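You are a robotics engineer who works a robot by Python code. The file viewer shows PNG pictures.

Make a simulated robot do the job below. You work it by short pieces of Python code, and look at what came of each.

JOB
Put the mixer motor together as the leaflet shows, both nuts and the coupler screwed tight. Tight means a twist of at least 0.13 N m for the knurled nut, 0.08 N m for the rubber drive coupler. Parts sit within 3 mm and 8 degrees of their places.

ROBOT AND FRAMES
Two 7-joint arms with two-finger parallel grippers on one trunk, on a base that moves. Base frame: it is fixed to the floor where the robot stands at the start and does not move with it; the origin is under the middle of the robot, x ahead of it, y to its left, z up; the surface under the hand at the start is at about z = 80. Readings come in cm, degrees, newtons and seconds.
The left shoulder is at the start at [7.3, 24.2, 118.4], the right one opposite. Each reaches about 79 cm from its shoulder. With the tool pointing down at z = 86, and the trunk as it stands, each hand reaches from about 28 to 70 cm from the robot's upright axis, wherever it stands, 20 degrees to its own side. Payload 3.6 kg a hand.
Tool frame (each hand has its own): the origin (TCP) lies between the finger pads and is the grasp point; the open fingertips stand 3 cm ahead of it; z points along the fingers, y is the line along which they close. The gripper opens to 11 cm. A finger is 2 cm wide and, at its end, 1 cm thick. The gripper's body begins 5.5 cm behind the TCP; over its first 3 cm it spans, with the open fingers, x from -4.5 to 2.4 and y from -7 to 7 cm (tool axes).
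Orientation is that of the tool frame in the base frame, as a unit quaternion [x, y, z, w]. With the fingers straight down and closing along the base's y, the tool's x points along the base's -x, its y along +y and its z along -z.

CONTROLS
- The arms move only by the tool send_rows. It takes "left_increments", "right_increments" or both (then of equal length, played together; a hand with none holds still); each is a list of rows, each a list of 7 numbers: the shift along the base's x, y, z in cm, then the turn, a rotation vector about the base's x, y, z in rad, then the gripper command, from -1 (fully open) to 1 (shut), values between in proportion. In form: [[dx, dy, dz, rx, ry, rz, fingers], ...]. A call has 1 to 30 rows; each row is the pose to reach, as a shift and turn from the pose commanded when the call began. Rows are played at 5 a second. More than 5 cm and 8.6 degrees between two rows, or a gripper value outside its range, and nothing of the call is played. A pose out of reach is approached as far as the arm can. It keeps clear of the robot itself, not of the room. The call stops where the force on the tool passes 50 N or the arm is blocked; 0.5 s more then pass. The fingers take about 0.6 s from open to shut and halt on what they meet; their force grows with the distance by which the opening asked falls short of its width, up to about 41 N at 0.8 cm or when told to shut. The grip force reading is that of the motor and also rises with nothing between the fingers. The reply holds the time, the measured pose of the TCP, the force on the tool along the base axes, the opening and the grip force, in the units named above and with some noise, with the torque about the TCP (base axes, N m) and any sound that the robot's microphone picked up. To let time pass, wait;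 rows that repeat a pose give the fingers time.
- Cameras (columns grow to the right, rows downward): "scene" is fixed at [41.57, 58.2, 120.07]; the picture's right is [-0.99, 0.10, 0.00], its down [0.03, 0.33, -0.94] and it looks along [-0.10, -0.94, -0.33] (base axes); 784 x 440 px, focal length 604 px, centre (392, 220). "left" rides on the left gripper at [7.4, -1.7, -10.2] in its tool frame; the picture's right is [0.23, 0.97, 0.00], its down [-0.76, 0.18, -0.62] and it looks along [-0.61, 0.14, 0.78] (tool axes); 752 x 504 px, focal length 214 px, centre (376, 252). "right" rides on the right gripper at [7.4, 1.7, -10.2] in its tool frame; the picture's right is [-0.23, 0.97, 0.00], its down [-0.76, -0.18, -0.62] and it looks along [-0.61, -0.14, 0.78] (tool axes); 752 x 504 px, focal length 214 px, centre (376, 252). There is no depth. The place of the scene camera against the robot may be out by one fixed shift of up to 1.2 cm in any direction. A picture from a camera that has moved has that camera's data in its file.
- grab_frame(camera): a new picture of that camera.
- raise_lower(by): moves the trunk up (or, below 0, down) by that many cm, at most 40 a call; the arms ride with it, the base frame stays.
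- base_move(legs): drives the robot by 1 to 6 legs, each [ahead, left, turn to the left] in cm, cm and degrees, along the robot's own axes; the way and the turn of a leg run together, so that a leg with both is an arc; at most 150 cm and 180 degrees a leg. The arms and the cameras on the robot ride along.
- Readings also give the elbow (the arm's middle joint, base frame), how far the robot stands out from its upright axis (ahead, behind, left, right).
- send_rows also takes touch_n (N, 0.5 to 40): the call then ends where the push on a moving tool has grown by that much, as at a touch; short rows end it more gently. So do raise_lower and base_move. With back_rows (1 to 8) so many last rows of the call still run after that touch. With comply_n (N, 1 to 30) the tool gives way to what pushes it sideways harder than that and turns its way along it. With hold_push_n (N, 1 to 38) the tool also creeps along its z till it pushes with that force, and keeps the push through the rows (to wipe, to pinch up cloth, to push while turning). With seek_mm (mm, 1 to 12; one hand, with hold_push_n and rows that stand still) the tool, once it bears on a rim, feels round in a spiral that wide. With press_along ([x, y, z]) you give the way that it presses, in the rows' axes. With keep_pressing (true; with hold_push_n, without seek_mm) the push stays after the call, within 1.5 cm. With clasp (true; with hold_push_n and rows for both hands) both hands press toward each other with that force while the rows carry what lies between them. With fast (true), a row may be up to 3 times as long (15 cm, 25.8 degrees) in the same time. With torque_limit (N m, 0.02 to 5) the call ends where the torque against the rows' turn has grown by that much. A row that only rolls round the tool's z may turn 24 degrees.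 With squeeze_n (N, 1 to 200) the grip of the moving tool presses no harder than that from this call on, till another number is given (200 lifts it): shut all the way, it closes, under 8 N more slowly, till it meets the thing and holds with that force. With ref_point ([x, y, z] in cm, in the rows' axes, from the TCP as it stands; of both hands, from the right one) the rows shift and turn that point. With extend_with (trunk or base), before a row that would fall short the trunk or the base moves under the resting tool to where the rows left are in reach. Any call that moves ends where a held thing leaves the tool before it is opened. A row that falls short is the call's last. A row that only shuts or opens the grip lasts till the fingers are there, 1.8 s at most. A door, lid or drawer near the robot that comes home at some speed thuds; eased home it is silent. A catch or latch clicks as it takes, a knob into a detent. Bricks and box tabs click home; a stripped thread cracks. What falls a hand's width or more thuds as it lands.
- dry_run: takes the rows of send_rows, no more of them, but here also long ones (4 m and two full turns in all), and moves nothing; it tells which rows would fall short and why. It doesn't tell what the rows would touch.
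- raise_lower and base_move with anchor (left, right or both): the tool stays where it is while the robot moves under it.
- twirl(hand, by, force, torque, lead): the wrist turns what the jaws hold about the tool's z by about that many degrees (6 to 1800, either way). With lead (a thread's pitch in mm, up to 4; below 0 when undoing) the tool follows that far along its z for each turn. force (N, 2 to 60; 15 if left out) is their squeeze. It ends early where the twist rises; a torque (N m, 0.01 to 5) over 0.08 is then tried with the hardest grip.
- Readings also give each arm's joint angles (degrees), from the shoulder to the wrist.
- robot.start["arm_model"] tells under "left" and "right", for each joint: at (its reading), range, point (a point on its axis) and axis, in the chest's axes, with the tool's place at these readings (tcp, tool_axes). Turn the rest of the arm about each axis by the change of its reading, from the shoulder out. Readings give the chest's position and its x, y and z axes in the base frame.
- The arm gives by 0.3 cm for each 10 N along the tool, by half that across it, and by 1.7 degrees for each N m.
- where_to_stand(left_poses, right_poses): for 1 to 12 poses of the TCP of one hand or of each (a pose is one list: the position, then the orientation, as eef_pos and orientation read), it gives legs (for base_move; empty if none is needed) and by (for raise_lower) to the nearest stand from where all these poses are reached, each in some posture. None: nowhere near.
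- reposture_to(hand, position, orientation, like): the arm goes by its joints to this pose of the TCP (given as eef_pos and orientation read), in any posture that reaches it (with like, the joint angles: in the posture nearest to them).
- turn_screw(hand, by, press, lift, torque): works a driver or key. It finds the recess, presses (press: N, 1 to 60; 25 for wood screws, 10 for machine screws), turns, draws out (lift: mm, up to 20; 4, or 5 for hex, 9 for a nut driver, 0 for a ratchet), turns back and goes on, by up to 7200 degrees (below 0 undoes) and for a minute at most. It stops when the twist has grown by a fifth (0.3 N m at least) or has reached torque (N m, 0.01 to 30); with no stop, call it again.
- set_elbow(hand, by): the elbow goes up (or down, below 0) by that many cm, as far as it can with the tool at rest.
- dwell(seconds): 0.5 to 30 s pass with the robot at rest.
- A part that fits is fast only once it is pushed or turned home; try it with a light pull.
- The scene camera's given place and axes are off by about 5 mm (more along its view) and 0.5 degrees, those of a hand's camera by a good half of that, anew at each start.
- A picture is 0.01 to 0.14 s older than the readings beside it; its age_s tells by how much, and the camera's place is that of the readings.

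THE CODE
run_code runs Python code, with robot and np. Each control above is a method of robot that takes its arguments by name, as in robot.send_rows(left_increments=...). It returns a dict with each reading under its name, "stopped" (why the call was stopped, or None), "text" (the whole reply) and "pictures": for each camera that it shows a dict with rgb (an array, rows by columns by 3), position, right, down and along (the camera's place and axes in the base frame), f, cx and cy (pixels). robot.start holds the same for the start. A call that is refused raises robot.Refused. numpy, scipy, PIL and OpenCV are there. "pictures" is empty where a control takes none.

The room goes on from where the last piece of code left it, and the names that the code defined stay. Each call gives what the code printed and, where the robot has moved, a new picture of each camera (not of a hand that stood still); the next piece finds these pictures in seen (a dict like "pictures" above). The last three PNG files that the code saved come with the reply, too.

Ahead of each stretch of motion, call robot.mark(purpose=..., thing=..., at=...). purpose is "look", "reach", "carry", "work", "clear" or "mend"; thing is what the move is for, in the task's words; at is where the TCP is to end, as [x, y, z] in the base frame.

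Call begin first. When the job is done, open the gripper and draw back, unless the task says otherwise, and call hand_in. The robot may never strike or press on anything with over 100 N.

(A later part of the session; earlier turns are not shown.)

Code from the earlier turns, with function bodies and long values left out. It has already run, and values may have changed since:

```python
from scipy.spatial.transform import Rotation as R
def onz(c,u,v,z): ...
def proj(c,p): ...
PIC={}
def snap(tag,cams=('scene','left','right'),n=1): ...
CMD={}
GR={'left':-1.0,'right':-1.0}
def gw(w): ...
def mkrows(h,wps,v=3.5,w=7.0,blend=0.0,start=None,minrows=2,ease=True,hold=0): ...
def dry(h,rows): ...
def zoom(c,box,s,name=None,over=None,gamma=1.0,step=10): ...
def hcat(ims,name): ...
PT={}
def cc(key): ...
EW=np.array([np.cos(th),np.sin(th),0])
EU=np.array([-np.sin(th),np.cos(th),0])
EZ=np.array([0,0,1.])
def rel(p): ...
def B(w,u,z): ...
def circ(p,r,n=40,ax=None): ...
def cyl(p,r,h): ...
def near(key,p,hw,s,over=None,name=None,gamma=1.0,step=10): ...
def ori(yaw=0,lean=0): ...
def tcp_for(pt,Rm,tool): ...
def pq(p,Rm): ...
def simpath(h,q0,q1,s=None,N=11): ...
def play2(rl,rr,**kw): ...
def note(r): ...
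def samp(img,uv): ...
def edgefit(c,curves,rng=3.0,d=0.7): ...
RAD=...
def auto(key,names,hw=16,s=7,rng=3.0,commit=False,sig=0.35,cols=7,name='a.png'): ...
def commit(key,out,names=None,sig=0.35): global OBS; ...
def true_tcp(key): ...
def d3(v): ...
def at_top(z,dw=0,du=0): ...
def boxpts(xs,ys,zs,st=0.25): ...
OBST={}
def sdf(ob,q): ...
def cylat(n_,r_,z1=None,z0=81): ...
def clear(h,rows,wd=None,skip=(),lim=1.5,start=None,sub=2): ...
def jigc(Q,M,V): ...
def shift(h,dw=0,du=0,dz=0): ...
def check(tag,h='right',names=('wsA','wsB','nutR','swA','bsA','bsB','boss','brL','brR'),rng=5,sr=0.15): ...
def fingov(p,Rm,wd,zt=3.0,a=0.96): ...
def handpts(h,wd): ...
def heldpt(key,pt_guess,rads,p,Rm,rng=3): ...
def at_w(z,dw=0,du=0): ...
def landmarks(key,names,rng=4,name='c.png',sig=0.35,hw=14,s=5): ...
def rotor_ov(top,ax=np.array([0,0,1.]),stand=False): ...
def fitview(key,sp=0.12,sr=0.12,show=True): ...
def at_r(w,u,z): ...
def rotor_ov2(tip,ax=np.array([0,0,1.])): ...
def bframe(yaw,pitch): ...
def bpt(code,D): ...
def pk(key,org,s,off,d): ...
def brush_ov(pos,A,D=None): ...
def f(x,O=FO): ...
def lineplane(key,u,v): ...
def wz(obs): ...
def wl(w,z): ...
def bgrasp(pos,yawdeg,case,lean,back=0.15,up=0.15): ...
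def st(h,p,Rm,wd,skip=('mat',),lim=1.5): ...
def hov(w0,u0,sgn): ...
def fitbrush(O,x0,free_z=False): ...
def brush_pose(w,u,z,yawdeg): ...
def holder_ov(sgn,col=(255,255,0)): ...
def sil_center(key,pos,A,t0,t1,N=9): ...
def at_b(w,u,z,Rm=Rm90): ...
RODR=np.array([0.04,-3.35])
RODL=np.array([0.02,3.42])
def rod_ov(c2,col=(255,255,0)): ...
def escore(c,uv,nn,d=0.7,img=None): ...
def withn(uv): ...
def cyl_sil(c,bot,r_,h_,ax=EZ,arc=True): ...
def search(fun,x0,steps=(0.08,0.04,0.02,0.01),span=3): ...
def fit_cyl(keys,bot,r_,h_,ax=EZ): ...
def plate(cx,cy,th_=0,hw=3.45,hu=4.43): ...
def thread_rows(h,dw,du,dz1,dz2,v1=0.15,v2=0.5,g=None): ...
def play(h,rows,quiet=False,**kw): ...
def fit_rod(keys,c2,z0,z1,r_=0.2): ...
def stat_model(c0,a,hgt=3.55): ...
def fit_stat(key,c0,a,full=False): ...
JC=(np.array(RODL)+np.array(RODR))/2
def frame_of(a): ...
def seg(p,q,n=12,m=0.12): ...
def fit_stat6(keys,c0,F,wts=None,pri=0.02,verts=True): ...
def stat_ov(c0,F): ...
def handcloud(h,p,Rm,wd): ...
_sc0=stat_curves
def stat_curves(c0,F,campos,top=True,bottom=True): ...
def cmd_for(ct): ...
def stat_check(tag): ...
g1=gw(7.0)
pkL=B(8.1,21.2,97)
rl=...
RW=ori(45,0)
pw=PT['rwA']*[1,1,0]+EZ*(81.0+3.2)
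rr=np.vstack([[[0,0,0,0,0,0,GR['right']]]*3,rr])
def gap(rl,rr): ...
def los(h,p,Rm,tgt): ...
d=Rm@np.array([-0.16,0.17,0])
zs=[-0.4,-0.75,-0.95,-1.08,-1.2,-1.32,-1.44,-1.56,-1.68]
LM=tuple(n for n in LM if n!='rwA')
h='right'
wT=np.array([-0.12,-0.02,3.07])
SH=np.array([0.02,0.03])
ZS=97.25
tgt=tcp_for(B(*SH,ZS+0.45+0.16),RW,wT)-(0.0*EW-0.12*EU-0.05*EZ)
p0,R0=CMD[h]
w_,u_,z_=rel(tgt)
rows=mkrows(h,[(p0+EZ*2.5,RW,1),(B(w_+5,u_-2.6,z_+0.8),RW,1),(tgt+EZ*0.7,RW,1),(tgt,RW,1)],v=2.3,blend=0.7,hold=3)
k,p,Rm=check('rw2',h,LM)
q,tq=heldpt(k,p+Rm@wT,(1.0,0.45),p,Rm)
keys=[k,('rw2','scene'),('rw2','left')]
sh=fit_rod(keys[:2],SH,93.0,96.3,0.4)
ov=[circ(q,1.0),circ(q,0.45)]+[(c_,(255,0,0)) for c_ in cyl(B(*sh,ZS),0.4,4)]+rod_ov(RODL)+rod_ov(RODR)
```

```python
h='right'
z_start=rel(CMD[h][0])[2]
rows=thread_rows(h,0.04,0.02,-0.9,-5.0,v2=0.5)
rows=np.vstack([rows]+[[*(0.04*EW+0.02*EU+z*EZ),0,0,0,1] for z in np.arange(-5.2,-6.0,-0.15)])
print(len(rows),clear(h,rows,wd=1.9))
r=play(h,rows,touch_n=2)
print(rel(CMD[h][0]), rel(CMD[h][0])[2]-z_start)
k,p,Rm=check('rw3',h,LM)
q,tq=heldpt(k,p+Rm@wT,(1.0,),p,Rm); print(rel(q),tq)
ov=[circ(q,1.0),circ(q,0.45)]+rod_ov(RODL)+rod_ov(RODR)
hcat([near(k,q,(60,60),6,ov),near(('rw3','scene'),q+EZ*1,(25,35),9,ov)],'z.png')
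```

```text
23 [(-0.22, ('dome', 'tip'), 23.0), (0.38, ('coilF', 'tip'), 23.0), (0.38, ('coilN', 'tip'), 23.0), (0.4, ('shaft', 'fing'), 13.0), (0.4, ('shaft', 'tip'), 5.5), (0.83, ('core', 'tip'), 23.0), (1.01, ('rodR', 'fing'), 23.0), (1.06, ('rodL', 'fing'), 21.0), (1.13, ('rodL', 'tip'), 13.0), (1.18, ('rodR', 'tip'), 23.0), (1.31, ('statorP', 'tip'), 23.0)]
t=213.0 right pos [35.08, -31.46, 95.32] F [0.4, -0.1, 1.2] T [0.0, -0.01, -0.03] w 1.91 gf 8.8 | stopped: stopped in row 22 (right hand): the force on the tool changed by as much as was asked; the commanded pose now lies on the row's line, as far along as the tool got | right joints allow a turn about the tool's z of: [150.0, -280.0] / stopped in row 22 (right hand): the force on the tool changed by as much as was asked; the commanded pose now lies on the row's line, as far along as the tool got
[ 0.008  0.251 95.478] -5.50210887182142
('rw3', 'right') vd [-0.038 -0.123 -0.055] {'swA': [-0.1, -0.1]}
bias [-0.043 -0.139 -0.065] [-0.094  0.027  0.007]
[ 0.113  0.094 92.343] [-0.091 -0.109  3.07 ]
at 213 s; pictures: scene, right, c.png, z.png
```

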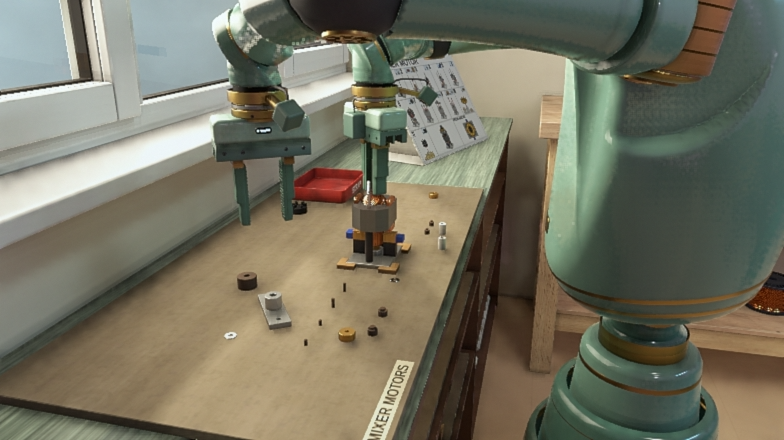

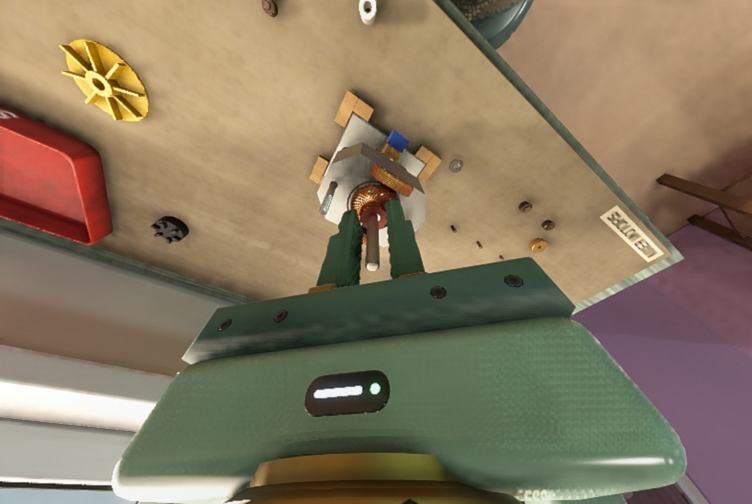

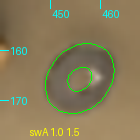

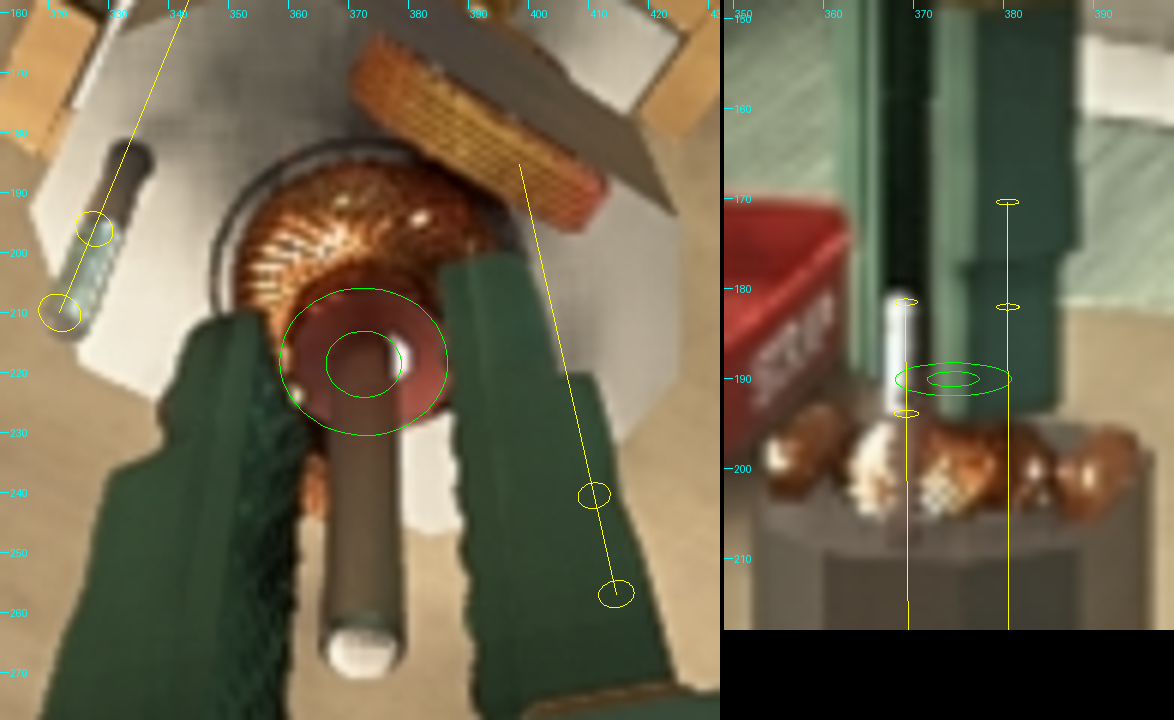

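```python
h='right'
RWS=ori(80,0)
wsT=np.array([0,0,3.2-1.15])
pgA=tcp_for(PT['wsA'],RWS,wsT); pgB=tcp_for(PT['wsB'],RWS,wsT)
p0,R0=CMD[h]; g1=gw(2.7); gs=GR[h]; GR[h]=g1
rows=mkrows(h,[(p0+EZ*6.3,R0,g1),(B(-4,-6,101),ori(60,0),g1),(pgA+EZ*6,RWS,g1),(pgA+EZ*1.9,RWS,g1)],v=2.8,blend=0.6,hold=3)
print(len(rows),clear(h,rows)); print(dry(h,rows))
print('pick B',clear(h,mkrows(h,[(pgB,RWS,g1)],start=(pgB+EZ*15,RWS)),start=(pgB+EZ*15,RWS),lim=2.5))
for rod in(RODR,RODL):
    pf=tcp_for(B(*rod,92.45),RWS,wsT); print('place',clear(h,mkrows(h,[(pf,RWS,gw(2.0))],start=(pf+EZ*6,RWS)),start=(pf+EZ*6,RWS),lim=1.0))
GR[h]=gs
robot.mark(purpose='clear',thing='red washer on the rotor shaft',at=(p0+EZ*6.3).tolist())
r=play(h,[[0,0,0,0,0,0,g1]]*2)
robot.mark(purpose='reach',thing='first short white spacer',at=pgA.tolist())
r=play(h,rows)
k,p,Rm=check('wsA0',h,LM)
q,tq=heldpt(k,PT['wsA'],(0.62,0.27),p,Rm); print(rel(q),tq)
hcat([near(k,q,45,6,cyl(q,0.6,1.95)),near(('wsA0','scene'),B(0,0,92),(25,35),9,[circ(B(0.05,0.08,92.2),1.0)])],'z.png')
```

```text
17 [(0.23, ('dome', 'tip'), 0.0), (0.72, ('shaft', 'fing'), 0.0), (0.73, ('shaft', 'tip'), 0.0), (0.82, ('coilN', 'tip'), 0.0), (0.83, ('coilF', 'tip'), 0.0), (0.93, ('rodL', 'fing'), 0.0), (0.96, ('rodL', 'tip'), 0.0), (1.05, ('wsA', 'tip'), 14.0), (1.15, ('rodR', 'fing'), 0.0), (1.21, ('rodR', 'tip'), 0.0), (1.27, ('core', 'tip'), 0.0)]
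every row is in reach
pick B [(0.7, ('wsB', 'tip'), 6.0), (0.85, ('mat', 'tip'), 7.0), (1.04, ('statorP', 'body'), 7.0), (1.56, ('wsB', 'fing'), 7.0)]
place [(0.42, ('coilN', 'tip'), 4.0), (0.44, ('core', 'tip'), 4.0), (0.71, ('rodR', 'fing'), 4.0), (0.71, ('rodR', 'tip'), 4.0), (0.78, ('statorP', 'tip'), 4.0), (0.9, ('coilF', 'tip'), 4.0)]
place [(0.4, ('coilF', 'tip'), 4.0), (0.41, ('core', 'tip'), 4.0), (0.7, ('rodL', 'fing'), 4.0), (0.7, ('rodL', 'tip'), 4.0), (0.78, ('statorP', 'tip'), 4.0), (0.87, ('coilN', 'tip'), 4.0)]
t=213.8 right pos [35.08, -31.47, 95.3] F [1.0, 0.3, 0.5] T [0.0, 0.02, -0.01] w 2.91 gf 0.0 | stopped: None | right joints allow a turn about the tool's z of: [150.0, -280.0]
t=217.3 right pos [22.34, -41.62, 86.71] F [0.3, 0.1, -0.2] T [0.02, 0.01, 0.0] w 2.91 gf 0.0 | stopped: None | right joints allow a turn about the tool's z of: [130.0, -220.0]
Traceback (most recent call last):
  File "code36", line 6, in check
    o=snap(tag,n=4); k=(tag,h); landmarks(k,names,rng=rng)
                                ~~~~~~~~~^^^^^^^^^^^^^^^^^
  File "code45", line 11, in landmarks
    ob=auto(key,ok,hw=hw,s=s,rng=rng,name=name,cols=12); commit(key,ob,sig=sig); return ob
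  File "code25", line 24, in auto
    im=vcat([hcat(ims[i:i+cols],None) for i in range(0,len(ims),cols)],name)
  File "code12", line 29, in vcat
    H=sum(i.height for i in ims)+4*(len(ims)-1);W=max(i.width for i in ims); o=Image.new('RGB',(W,H));y=0
                                                  ~~~^^^^^^^^^^^^^^^^^^^^^^
ValueError: max() iterable argument is empty
at 217 s; pictures: scene, right
```

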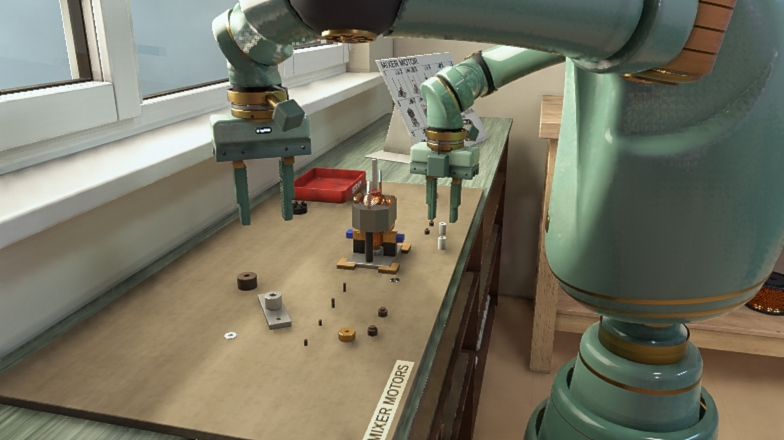

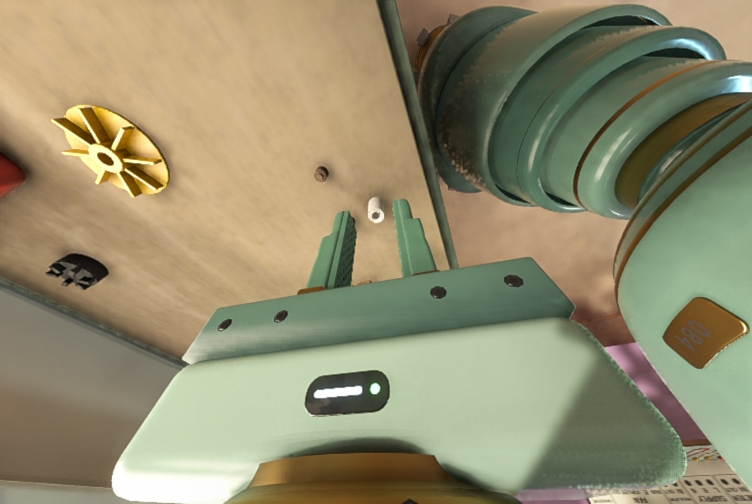

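```python
def check(tag,h='right',names=None,rng=5,sr=0.15,n=4):
    o=snap(tag,n=n); k=(tag,h)
    try:
        landmarks(k,names or LM,rng=rng,name=None); p,Rm=fitview(k,sr=sr)
    except Exception as e:
        p,Rm=true_tcp(k); print('no landmarks')
    print('bias',d3(p-CMD[h][0]),np.degrees(d3(R.from_matrix(Rm@CMD[h][1].T).as_rotvec()))); return k,p,Rm
k,p,Rm=check('wsA0',h,LM)
q,tq=heldpt(k,PT['wsA'],(0.62,0.27),p,Rm,rng=4); print(rel(q),tq)
imA=near(k,q,40,6,cyl(q,0.6,1.95)); imB=near(('wsA0','scene'),B(0,0,92),(25,27),9,[circ(B(0.05,0.08,92.2),1.0)])
d=Rm@(tq-wsT); print(d3(d))
assert np.linalg.norm(d[:2])<0.45 and -2.3<d[2]<-1.5
r=play(h,mkrows(h,[(CMD[h][0]+d,None,gw(2.3))],v=0.8,hold=1))
r=play(h,[[0,0,0,0,0,0,1]]*3,squeeze_n=15)
LM=tuple(n for n in LM if n!='wsA')
k,p,Rm=check('wsA1',h,LM)
q,tq=heldpt(k,p+Rm@wsT,(0.62,0.27),p,Rm); print(rel(q),tq)
hcat([imA,near(k,q,40,6,cyl(q,0.6,1.95)),imB],'z.png')
```

```text
no landmarks
bias [ 0.148 -0.054 -0.001] [ 0.074 -0.327  0.227]
[ -8.536 -13.155  82.987] [-0.375  0.071  3.95 ]
[ 0.004  0.384 -1.899]
t=218.6 right pos [22.45, -41.24, 84.96] F [0.1, -0.2, 0.1] T [0.0, -0.02, -0.03] w 2.37 gf 0.0 | stopped: None | right joints allow a turn about the tool's z of: [120.0, -220.0]
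t=220.2 right pos [22.41, -41.26, 84.93] F [0.1, 0.7, 1.1] T [0.01, -0.05, 0.02] w 1.13 gf 13.0 | stopped: None | right joints allow a turn about the tool's z of: [120.0, -220.0]
no landmarks
bias [-0.033 -0.216 -0.028] [ 0.039 -0.083  0.219]
[ -8.697 -13.492  82.959] [ 0.166 -0.057  2.05 ]
at 220 s; pictures: scene, right, z.png
```

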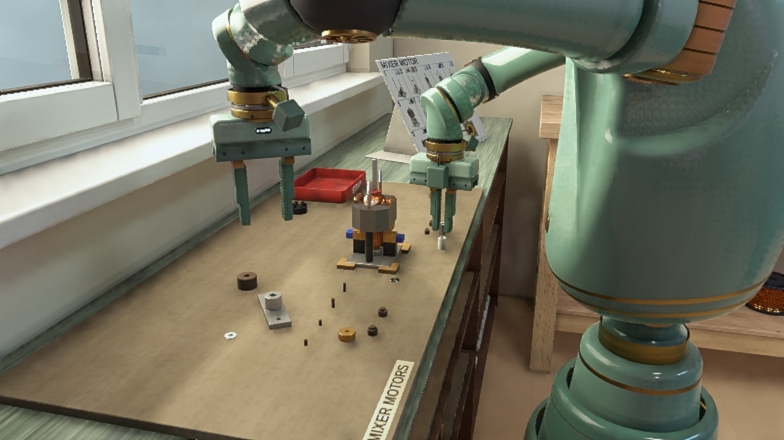

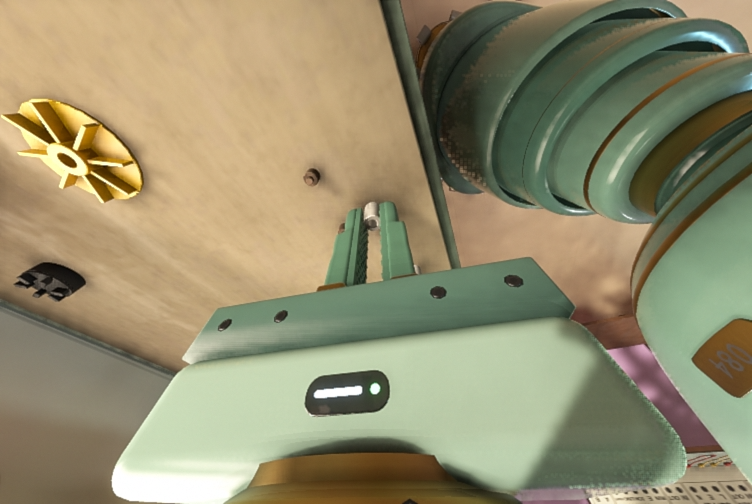

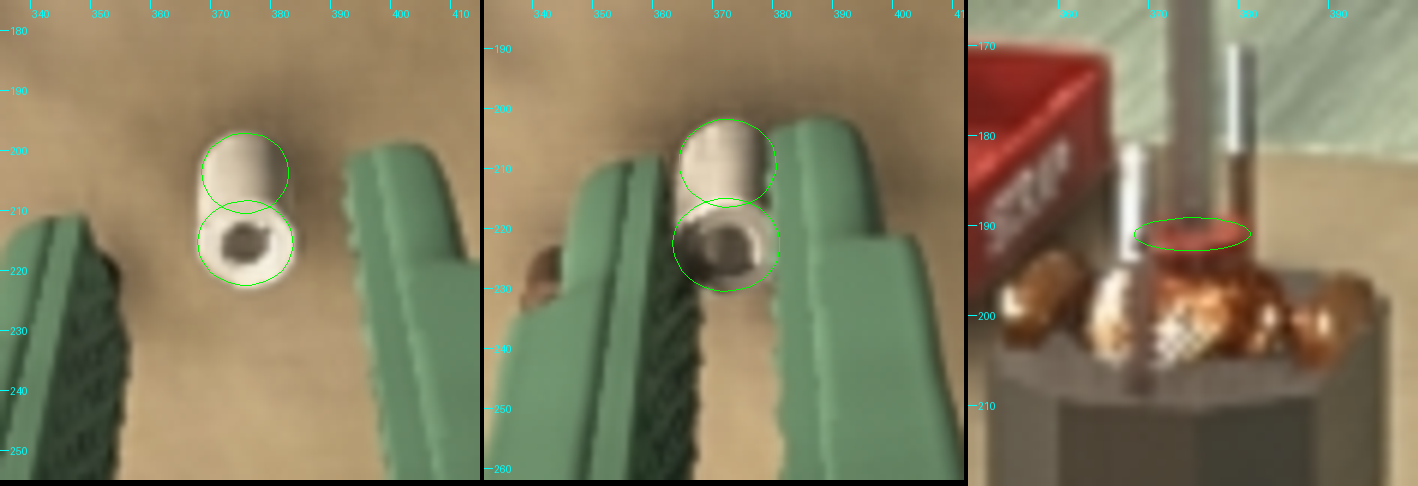

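```python
landmarks(('wsA1','left'),LM,name=None); fitview(('wsA1','left'))
ks=[('rw2','right'),('wsA1','scene'),('wsA1','left')]
for nm,rod in(('R',RODR),('L',RODL)):
    print(nm,fit_rod(ks[:2],rod,92.8,94.4,0.21),fit_rod(ks,rod,92.8,94.4,0.21))
c=cc(('rw2','right'))
for uv in[(336.6,178.6),(406.5,218.6)]: print(rel(onz(c,*uv,94.62)))
cst,Fst=fit_stat6(ks,B(0.06,0.1,90.5),frame_of(EU),pri=0.1)
ov=stat_ov(cst,Fst)
hcat([near(ks[0],cst,(55,55),6,ov),near(ks[1],cst,(35,45),7,ov),near(ks[2],cst,(55,55),6,ov)],'z.png')
RAD['fan']=(0.75,0.42)
ims=[]
for kk in[('rw2','right'),('rw3','right'),('wsA1','right')]:
    c=cc(kk); sh=edgefit(c,[circ(PT['fan'],r_) for r_ in RAD['fan']],4); q=onz(c,*(proj(c,PT['fan'])+sh),PT['fan'][2]); print(rel(q),rel(PT['fan']))
    ims.append(near(kk,q,(65,60),4.5,[circ(q,0.75),circ(q,0.42),circ(q-EZ*0.9,2.7)]))
hcat(ims,'z2.png')
```

```text
('wsA1', 'left') vd [ 0.007 -0.041  0.138] {'wsB': [0.2, 0.3], 'swA': [-0.2, -0.1], 'boss': [-0.0, 0.1], 'brL': [0.0, 0.2], 'nutL': [0.2, -0.5], 'swB': [-0.3, 0.2]}
R [-0.1 -3.3] [-0.1  -3.29]
L [0.17 3.64] [0.1 3.6]
[ 0.113 -3.303 94.62 ]
[ 0.088  3.487 94.62 ]
stator [ 0.092  0.104 90.517] axis 90.68 up [-0.48  0.26]
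[  6.328 -23.962  82.143] [  6.359 -23.9    82.143]
[  6.285 -24.055  82.143] [  6.359 -23.9    82.143]
[  6.31  -23.904  82.143] [  6.359 -23.9    82.143]
at 220 s; pictures: z.png, z2.png
```

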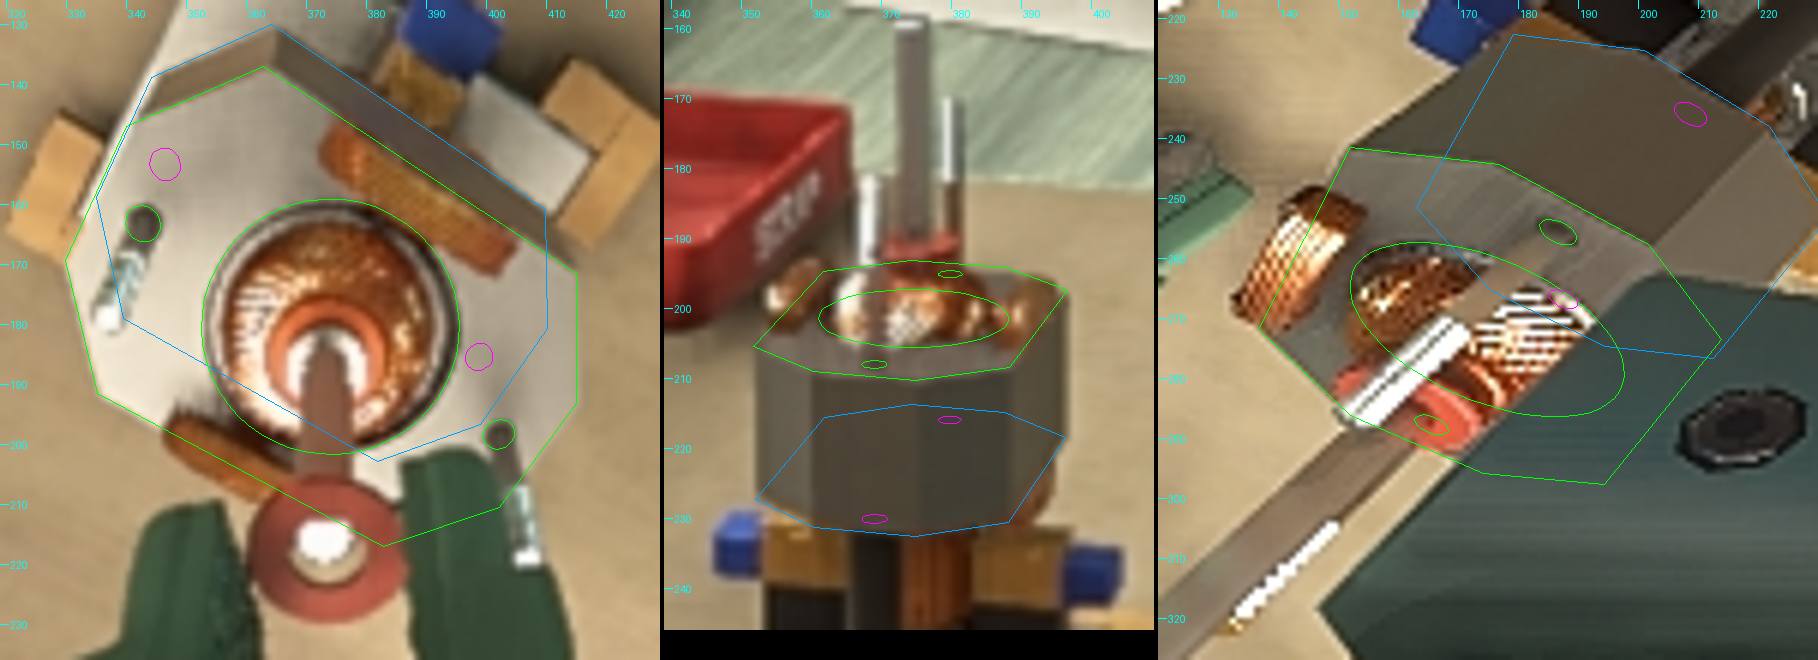

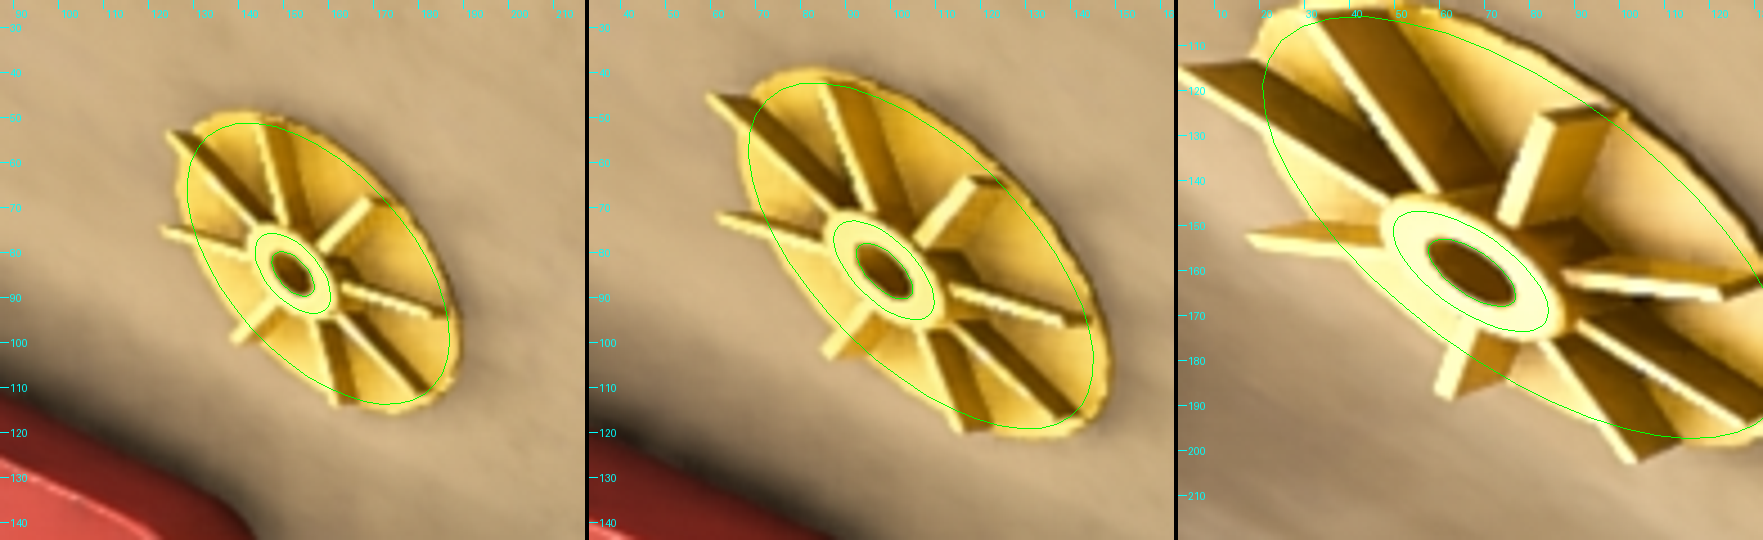

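```python
RODR=(0.11,-3.30); RODL=(0.09,3.49); JC=np.array([0.10,0.095]); CST,FST=cst,Fst
PT['fan']=B(6.32,-23.95,82.143); RAD['fan']=(0.88,0.43); OBST['fan']=('cyl',6.32,-23.95,3.0,81,82.15)
LM=LM+('fan',)
for n_,rod in(('rodR',RODR),('rodL',RODL)): OBST[n_]=('cyl',*rod,0.22,81,94.62)
def stat_shift(key,c0=None,F=None):
    """how far the stator seems shifted (w,u) in this picture"""
    c0=CST if c0 is None else c0; F=FST if F is None else F
    c=cc(key); im=c['rgb'].astype(np.float32)
    def f(x):
        q=[withn(proj(c,cv)) for cv in _sc0(c0+x[0]*EW+x[1]*EU,F,c['position'])]
        return escore(c,np.vstack([a for a,b in q]),np.vstack([b for a,b in q]),img=im).mean()
    return search(f,[0,0],steps=(0.06,0.03,0.01))
h='right'
wsT=np.array([0.12,-0.05,2.07]); LW=1.97
tgt=tcp_for(B(*RODR,94.62+0.4+LW),RWS,wsT)-(0.0*EW-0.1*EU-0.08*EZ)
p0,R0=CMD[h]; w_,u_,z_=rel(tgt)
rows=mkrows(h,[(p0+EZ*3,RWS,1),(B(w_-2.6,u_-3.2,z_+0.7),RWS,1),(tgt+EZ*0.7,RWS,1),(tgt,RWS,1)],v=2.3,blend=0.6,hold=3)
del OBST['wsA']
print(len(rows),clear(h,rows,wd=1.15)); print(dry(h,rows))
robot.mark(purpose='carry',thing='first short white spacer onto the right tie rod',at=tcp_for(B(*RODR,92.47),RWS,wsT).tolist())
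r=play(h,rows)
def ws_check(tag,rod,L=LW,ro=0.6,ri=0.27,T=None):
    T=wsT if T is None else T
    k,p,Rm=check(tag,h,LM)
    oh='left' if h=='right' else 'right'
    try: landmarks((tag,oh),LM,name=None); fitview((tag,oh),show=False)
    except Exception as e: pass
    ss=stat_shift(k); print('stator seems shifted',ss)
    q,tq=heldpt(k,p+Rm@T,(ro,ri),p,Rm); print('top',rel(q).round(3),tq.round(3))
    keys=[k,(tag,'scene'),(tag,oh)]
    print('offset to go (own camera)',(np.array(rod)+ss-rel(q)[:2]).round(3))
    ov=cyl(q,ro,L)+[circ(q,ri)]+rod_ov(RODL)+rod_ov(RODR)+stat_ov(CST,FST)[:1]
    hcat([near(k,q-EZ*3,(45,55),6,ov),near(keys[1],q-EZ*2,(22,30),11,ov),near(keys[2],q-EZ*1.5,30,9,ov)],'z.png')
    return keys,q,ss
keys,q,ss=ws_check('wsA2',RODR)
print(rel(fit_cyl(keys,q-EZ*LW,0.6,0.75)))
```

```text
15 [(0.84, ('mat', 'tip'), 0.0), (1.35, ('rodR', 'tip'), 12.0)]
every row is in reach
t=223.3 right pos [33.94, -34.65, 98.99] F [0.2, 0.4, -1.1] T [0.0, 0.0, 0.0] w 1.13 gf 12.9 | stopped: None | right joints allow a turn about the tool's z of: [180.0, -240.0]
('wsA2', 'right') vd [-0.097 -0.099 -0.056] {'wsB': [0.2, 0.0], 'swA': [-0.3, -0.2]}
bias [-0.057 -0.207 -0.133] [-0.023 -0.114  0.165]
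stator seems shifted [-0.02 -0.01]
top [ 0.085 -3.377 96.937] [ 0.085 -0.072  2.07 ]
offset to go (own camera) [0.005 0.067]
[ 0.075 -3.497 95.127]
at 223 s; pictures: scene, right, z.png
```

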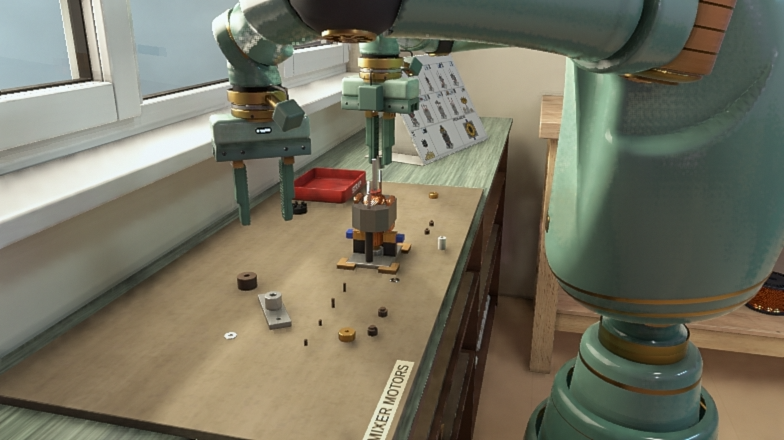

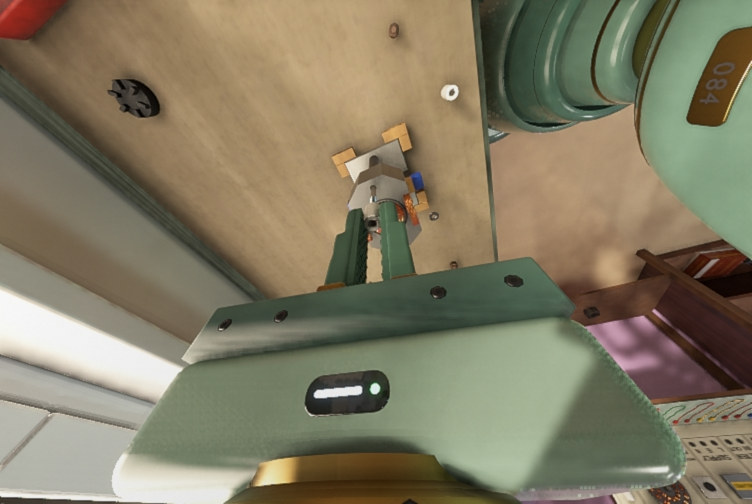

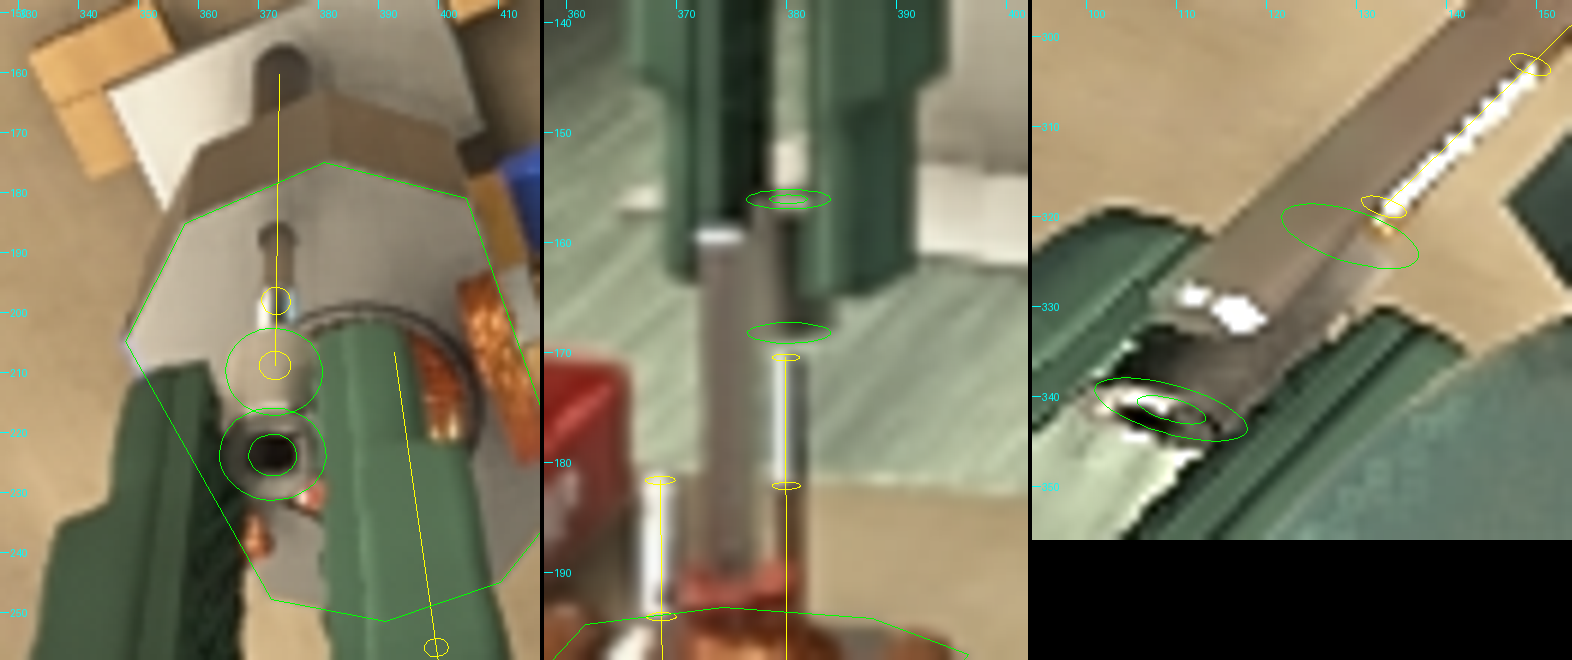

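```python
z_start=rel(CMD[h][0])[2]
def down_rows(dw,du,z_tip,z_seat,g=1.0):
    """slow past the tip (z_tip below here), faster along the rod, slow at the seat"""
    zs=[0.0,-0.05]+list(np.arange(-0.2,z_tip-0.4,-0.15))
    n=max(1,int(np.ceil((zs[-1]-(z_seat+0.45))/0.5))); zs+=list(np.linspace(zs[-1],z_seat+0.45,n+1)[1:])+list(np.arange(z_seat+0.25,z_seat-0.5,-0.15))
    return np.array([[*(dw*EW+du*EU+z*EZ),0,0,0,g] for z in zs])
rows=down_rows(0.01,0.08,-0.35,-(94.97-90.5)); print(len(rows))
r=play(h,rows,touch_n=2)
print(rel(CMD[h][0]), rel(CMD[h][0])[2]-z_start)
```

```text
18
t=225.6 right pos [34.09, -34.47, 97.87] F [-0.1, 0.9, 0.7] T [0.03, 0.0, -0.01] w 1.13 gf 12.7 | stopped: stopped in row 9 (right hand): the force on the tool changed by as much as was asked; the commanded pose now lies on the row's line, as far along as the tool got | right joints allow a turn about the tool's z of: [180.0, -240.0] / stopped in row 9 (right hand): the force on the tool changed by as much as was asked; the commanded pose now lies on the row's line, as far along as the tool got
[ 0.137 -2.96  98.089] -1.0506704879843056
at 226 s; pictures: scene, right
```

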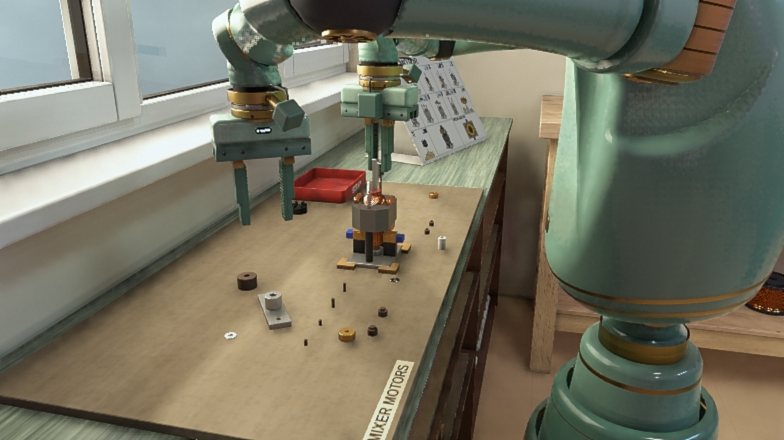

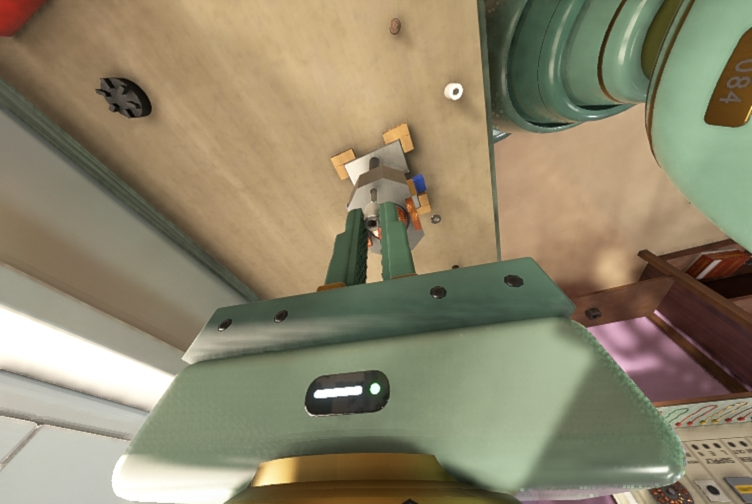

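```python
keys,q,ss=ws_check('wsA3',RODR)
hcat([zoom(PIC[t,'right'],(350,185,395,240),10) for t in('wsA2','wsA3')],'z2.png')
```

```text
('wsA3', 'right') vd [-0.022 -0.18  -0.061] {'wsB': [-0.1, -0.1], 'swA': [0.1, -0.1]}
bias [-0.035 -0.197 -0.077] [-0.119  0.016  0.083]
stator seems shifted [0.   0.06]
top [ 0.164 -3.257 95.943] [ 0.085 -0.072  2.07 ]
offset to go (own camera) [-0.054  0.017]
at 226 s; pictures: z.png, z2.png
```

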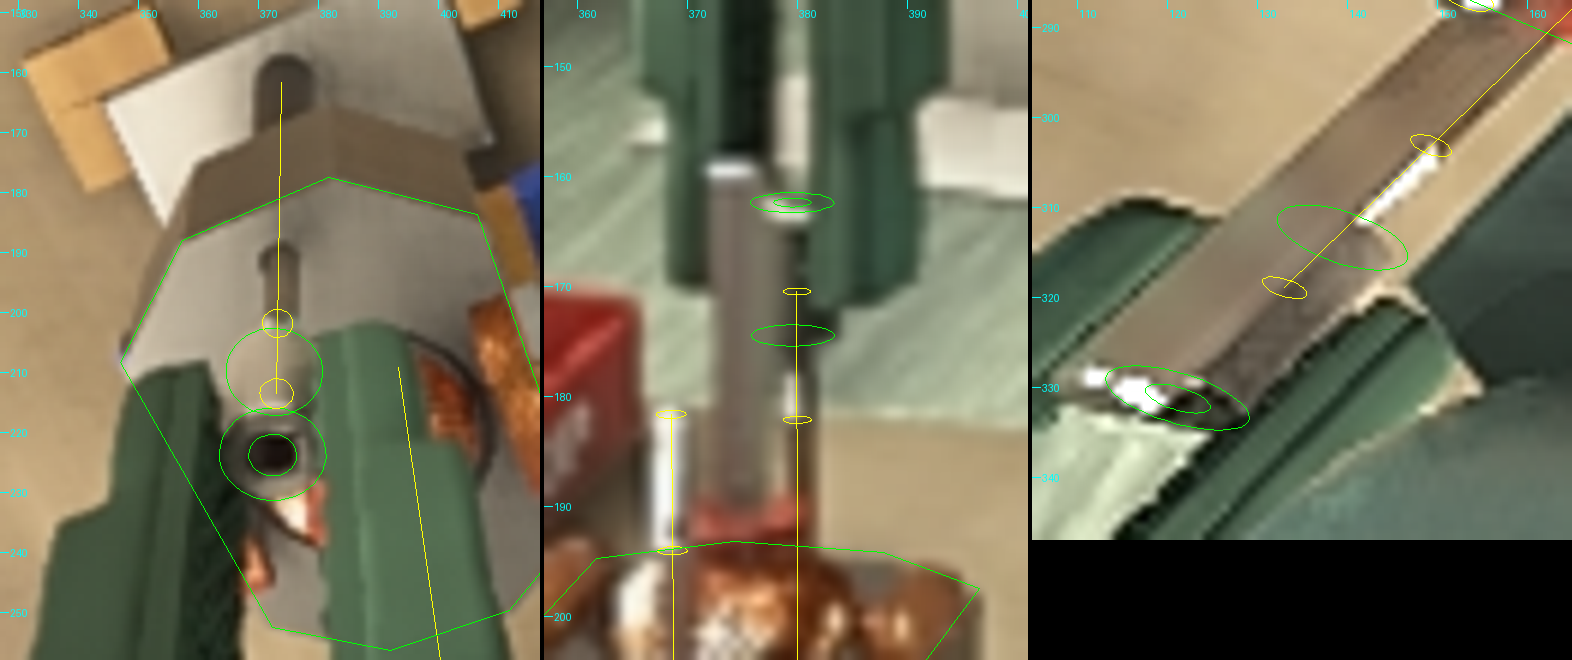

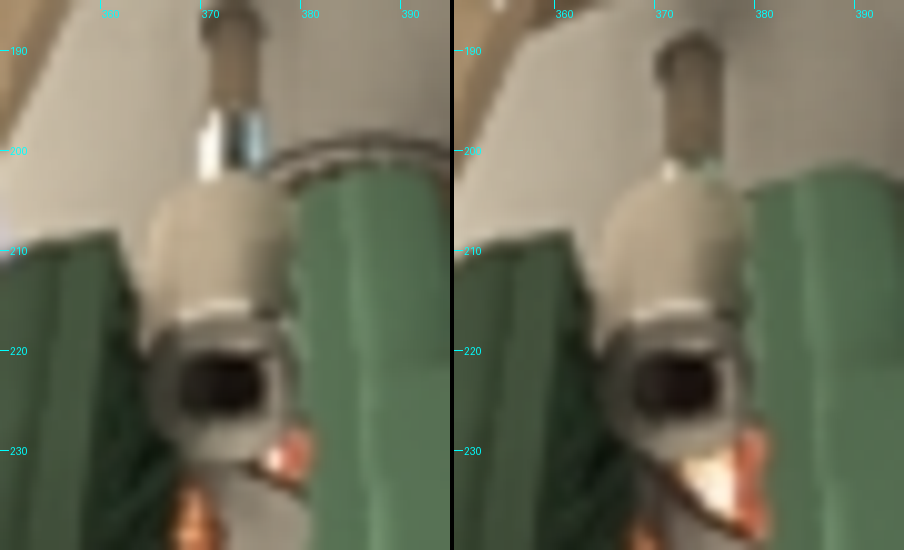

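```python
z_start=rel(CMD[h][0])[2]
zs=list(np.linspace(0,-3.0,8)[1:])+list(np.arange(-3.2,-3.95,-0.15))
rows=[[*(-0.04*EW+z*EZ),0,0,0,1] for z in zs]
r=play(h,rows,touch_n=3)
print(rel(CMD[h][0]), rel(CMD[h][0])[2]-z_start)
keys,q,ss=ws_check('wsA4',RODR)
```

```text
t=228.4 right pos [34.03, -34.49, 94.52] F [0.5, 0.6, -0.4] T [-0.02, -0.04, -0.04] w 1.13 gf 12.5 | stopped: stopped in row 12 (right hand): the force on the tool changed by as much as was asked; the commanded pose now lies on the row's line, as far along as the tool got | right joints allow a turn about the tool's z of: [180.0, -240.0] / stopped in row 12 (right hand): the force on the tool changed by as much as was asked; the commanded pose now lies on the row's line, as far along as the tool got
[ 0.011 -3.053 94.552] -3.537347062153245
('wsA4', 'right') vd [ 0.007 -0.092 -0.015] {'wsB': [-0.0, -0.0]}
bias [ 0.006 -0.101 -0.021] [-0.052 -0.006  0.015]
stator seems shifted [-0.02  0.04]
top [ 0.255 -3.068 92.461] [-0.125 -0.214  2.071]
offset to go (own camera) [-0.165 -0.192]
at 228 s; pictures: scene, right, z.png
```

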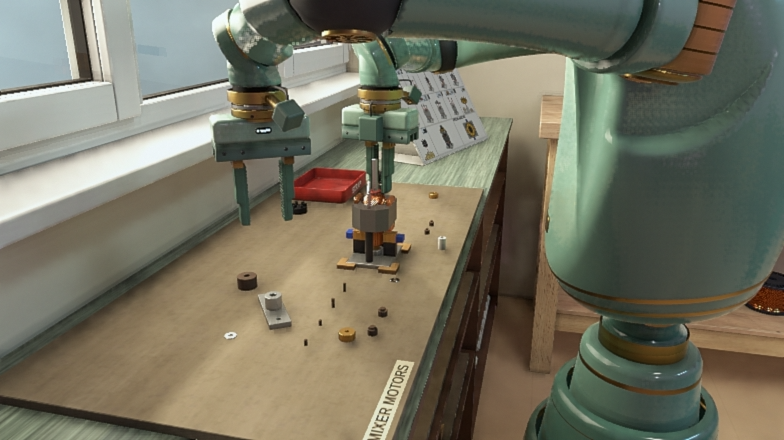

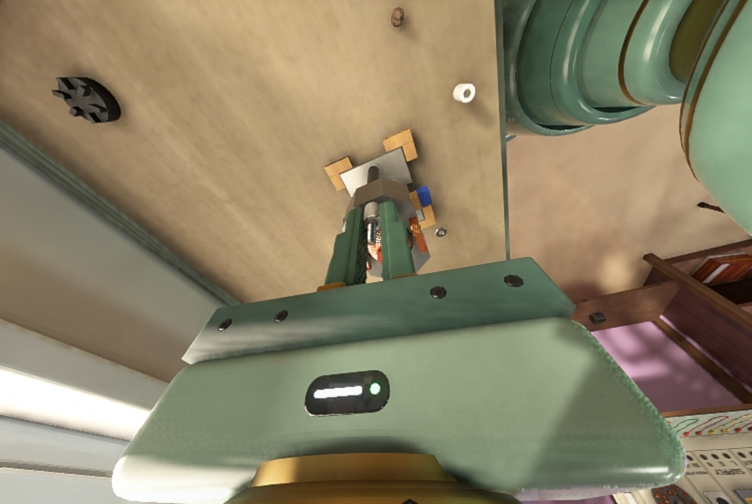

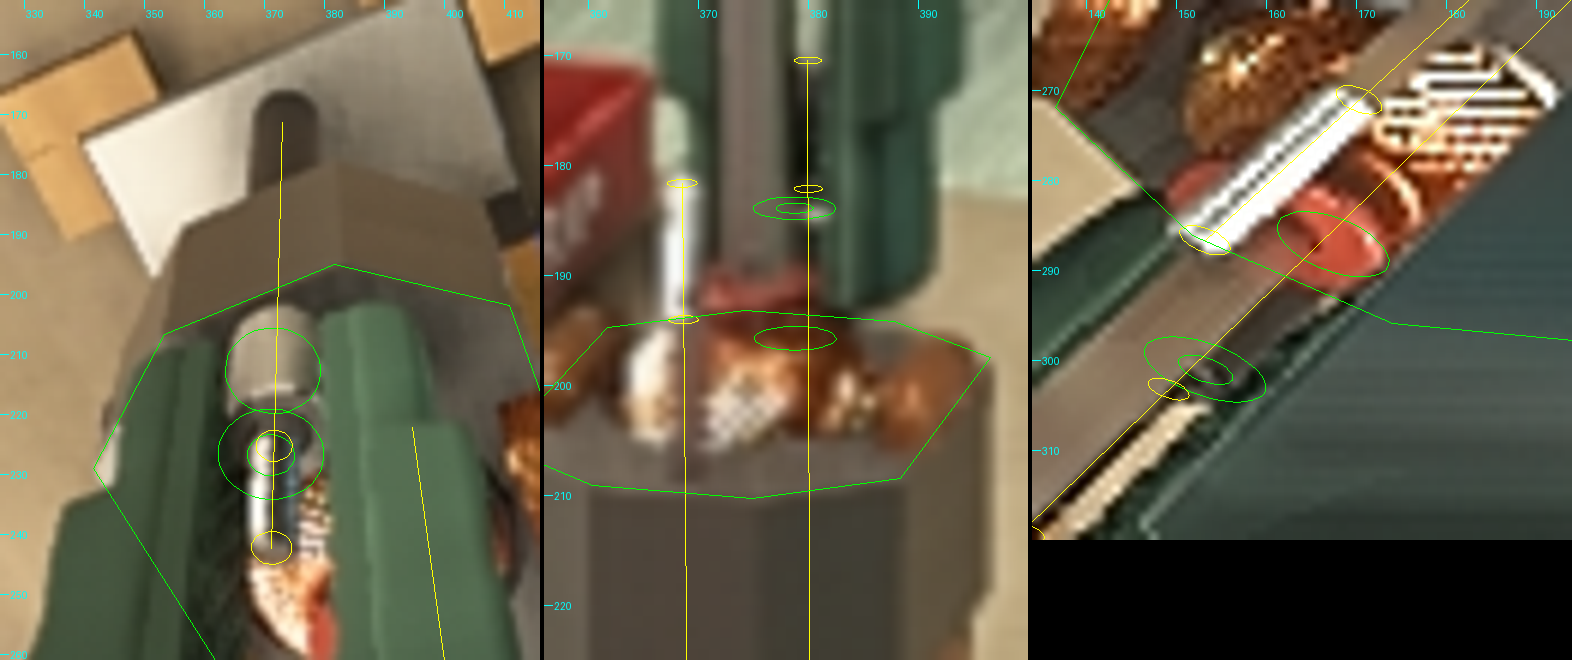

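```python
h='right'
wsT0=np.array([0.0,0,2.05]); pgB=tcp_for(PT['wsB'],RWS,wsT0)-(-0.12*EU-0.05*EZ)
p0,R0=CMD[h]; g1=gw(1.95); gs=GR[h]; GR[h]=g1
OBST['wsR']=('cyl',*RODR,0.6,90.5,92.47)
rows=mkrows(h,[(p0+EZ*4.6,R0,g1),(B(-6,-5.6,98),RWS,gw(2.7)),(pgB+EZ*6,RWS,gw(2.7)),(pgB+EZ*1.9,RWS,gw(2.7))],v=2.4,blend=0.6,hold=3)
print(len(rows),clear(h,rows)); print(dry(h,rows)); GR[h]=gs
robot.mark(purpose='clear',thing='white spacer on the right tie rod',at=(p0+EZ*4.6).tolist())
r=play(h,[[0,0,0,0,0,0,g1]]*2)
robot.mark(purpose='reach',thing='second short white spacer',at=pgB.tolist())
r=play(h,rows)
LM=tuple(n for n in LM if n!='wsB')
k,p,Rm=check('wsB0',h,LM)
q,tq=heldpt(k,PT['wsB'],(0.62,0.27),p,Rm,rng=5); print(rel(q),tq)
d=Rm@(tq-wsT0); print(d3(d))
hcat([near(k,q,40,6,cyl(q,0.6,1.95)),near(('wsB0','scene'),B(0,0,92),(25,27),9,cyl(B(*RODR,92.47),0.6,1.97))],'z.png')
```

```text
15 [(0.24, ('wsR', 'tip'), 0.0), (0.34, ('coilN', 'tip'), 0.0), (0.35, ('core', 'tip'), 0.0), (0.43, ('rodR', 'tip'), 2.5), (0.61, ('coilF', 'tip'), 0.0), (0.62, ('rodR', 'fing'), 0.0), (0.82, ('dome', 'tip'), 0.0), (0.83, ('statorP', 'tip'), 0.0), (1.11, ('wsB', 'tip'), 15.0), (1.41, ('wsR', 'fing'), 0.0)]
every row is in reach
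t=228.9 right pos [34.0, -34.47, 94.38] F [-0.7, 0.6, -0.9] T [-0.01, -0.01, -0.01] w 1.91 gf 0.1 | stopped: None | right joints allow a turn about the tool's z of: [180.0, -240.0]
t=232.1 right pos [23.77, -34.34, 86.81] F [0.4, -0.4, 0.1] T [-0.01, 0.0, 0.0] w 2.72 gf 0.1 | stopped: None | right joints allow a turn about the tool's z of: [120.0, -240.0]
no landmarks
bias [0.167 0.078 0.046] [-0.056  0.198  0.006]
[-9.589 -6.151 82.997] [-0.085  0.038  4.046]
[-0.03   0.089 -1.996]
at 232 s; pictures: scene, right, z.png
```

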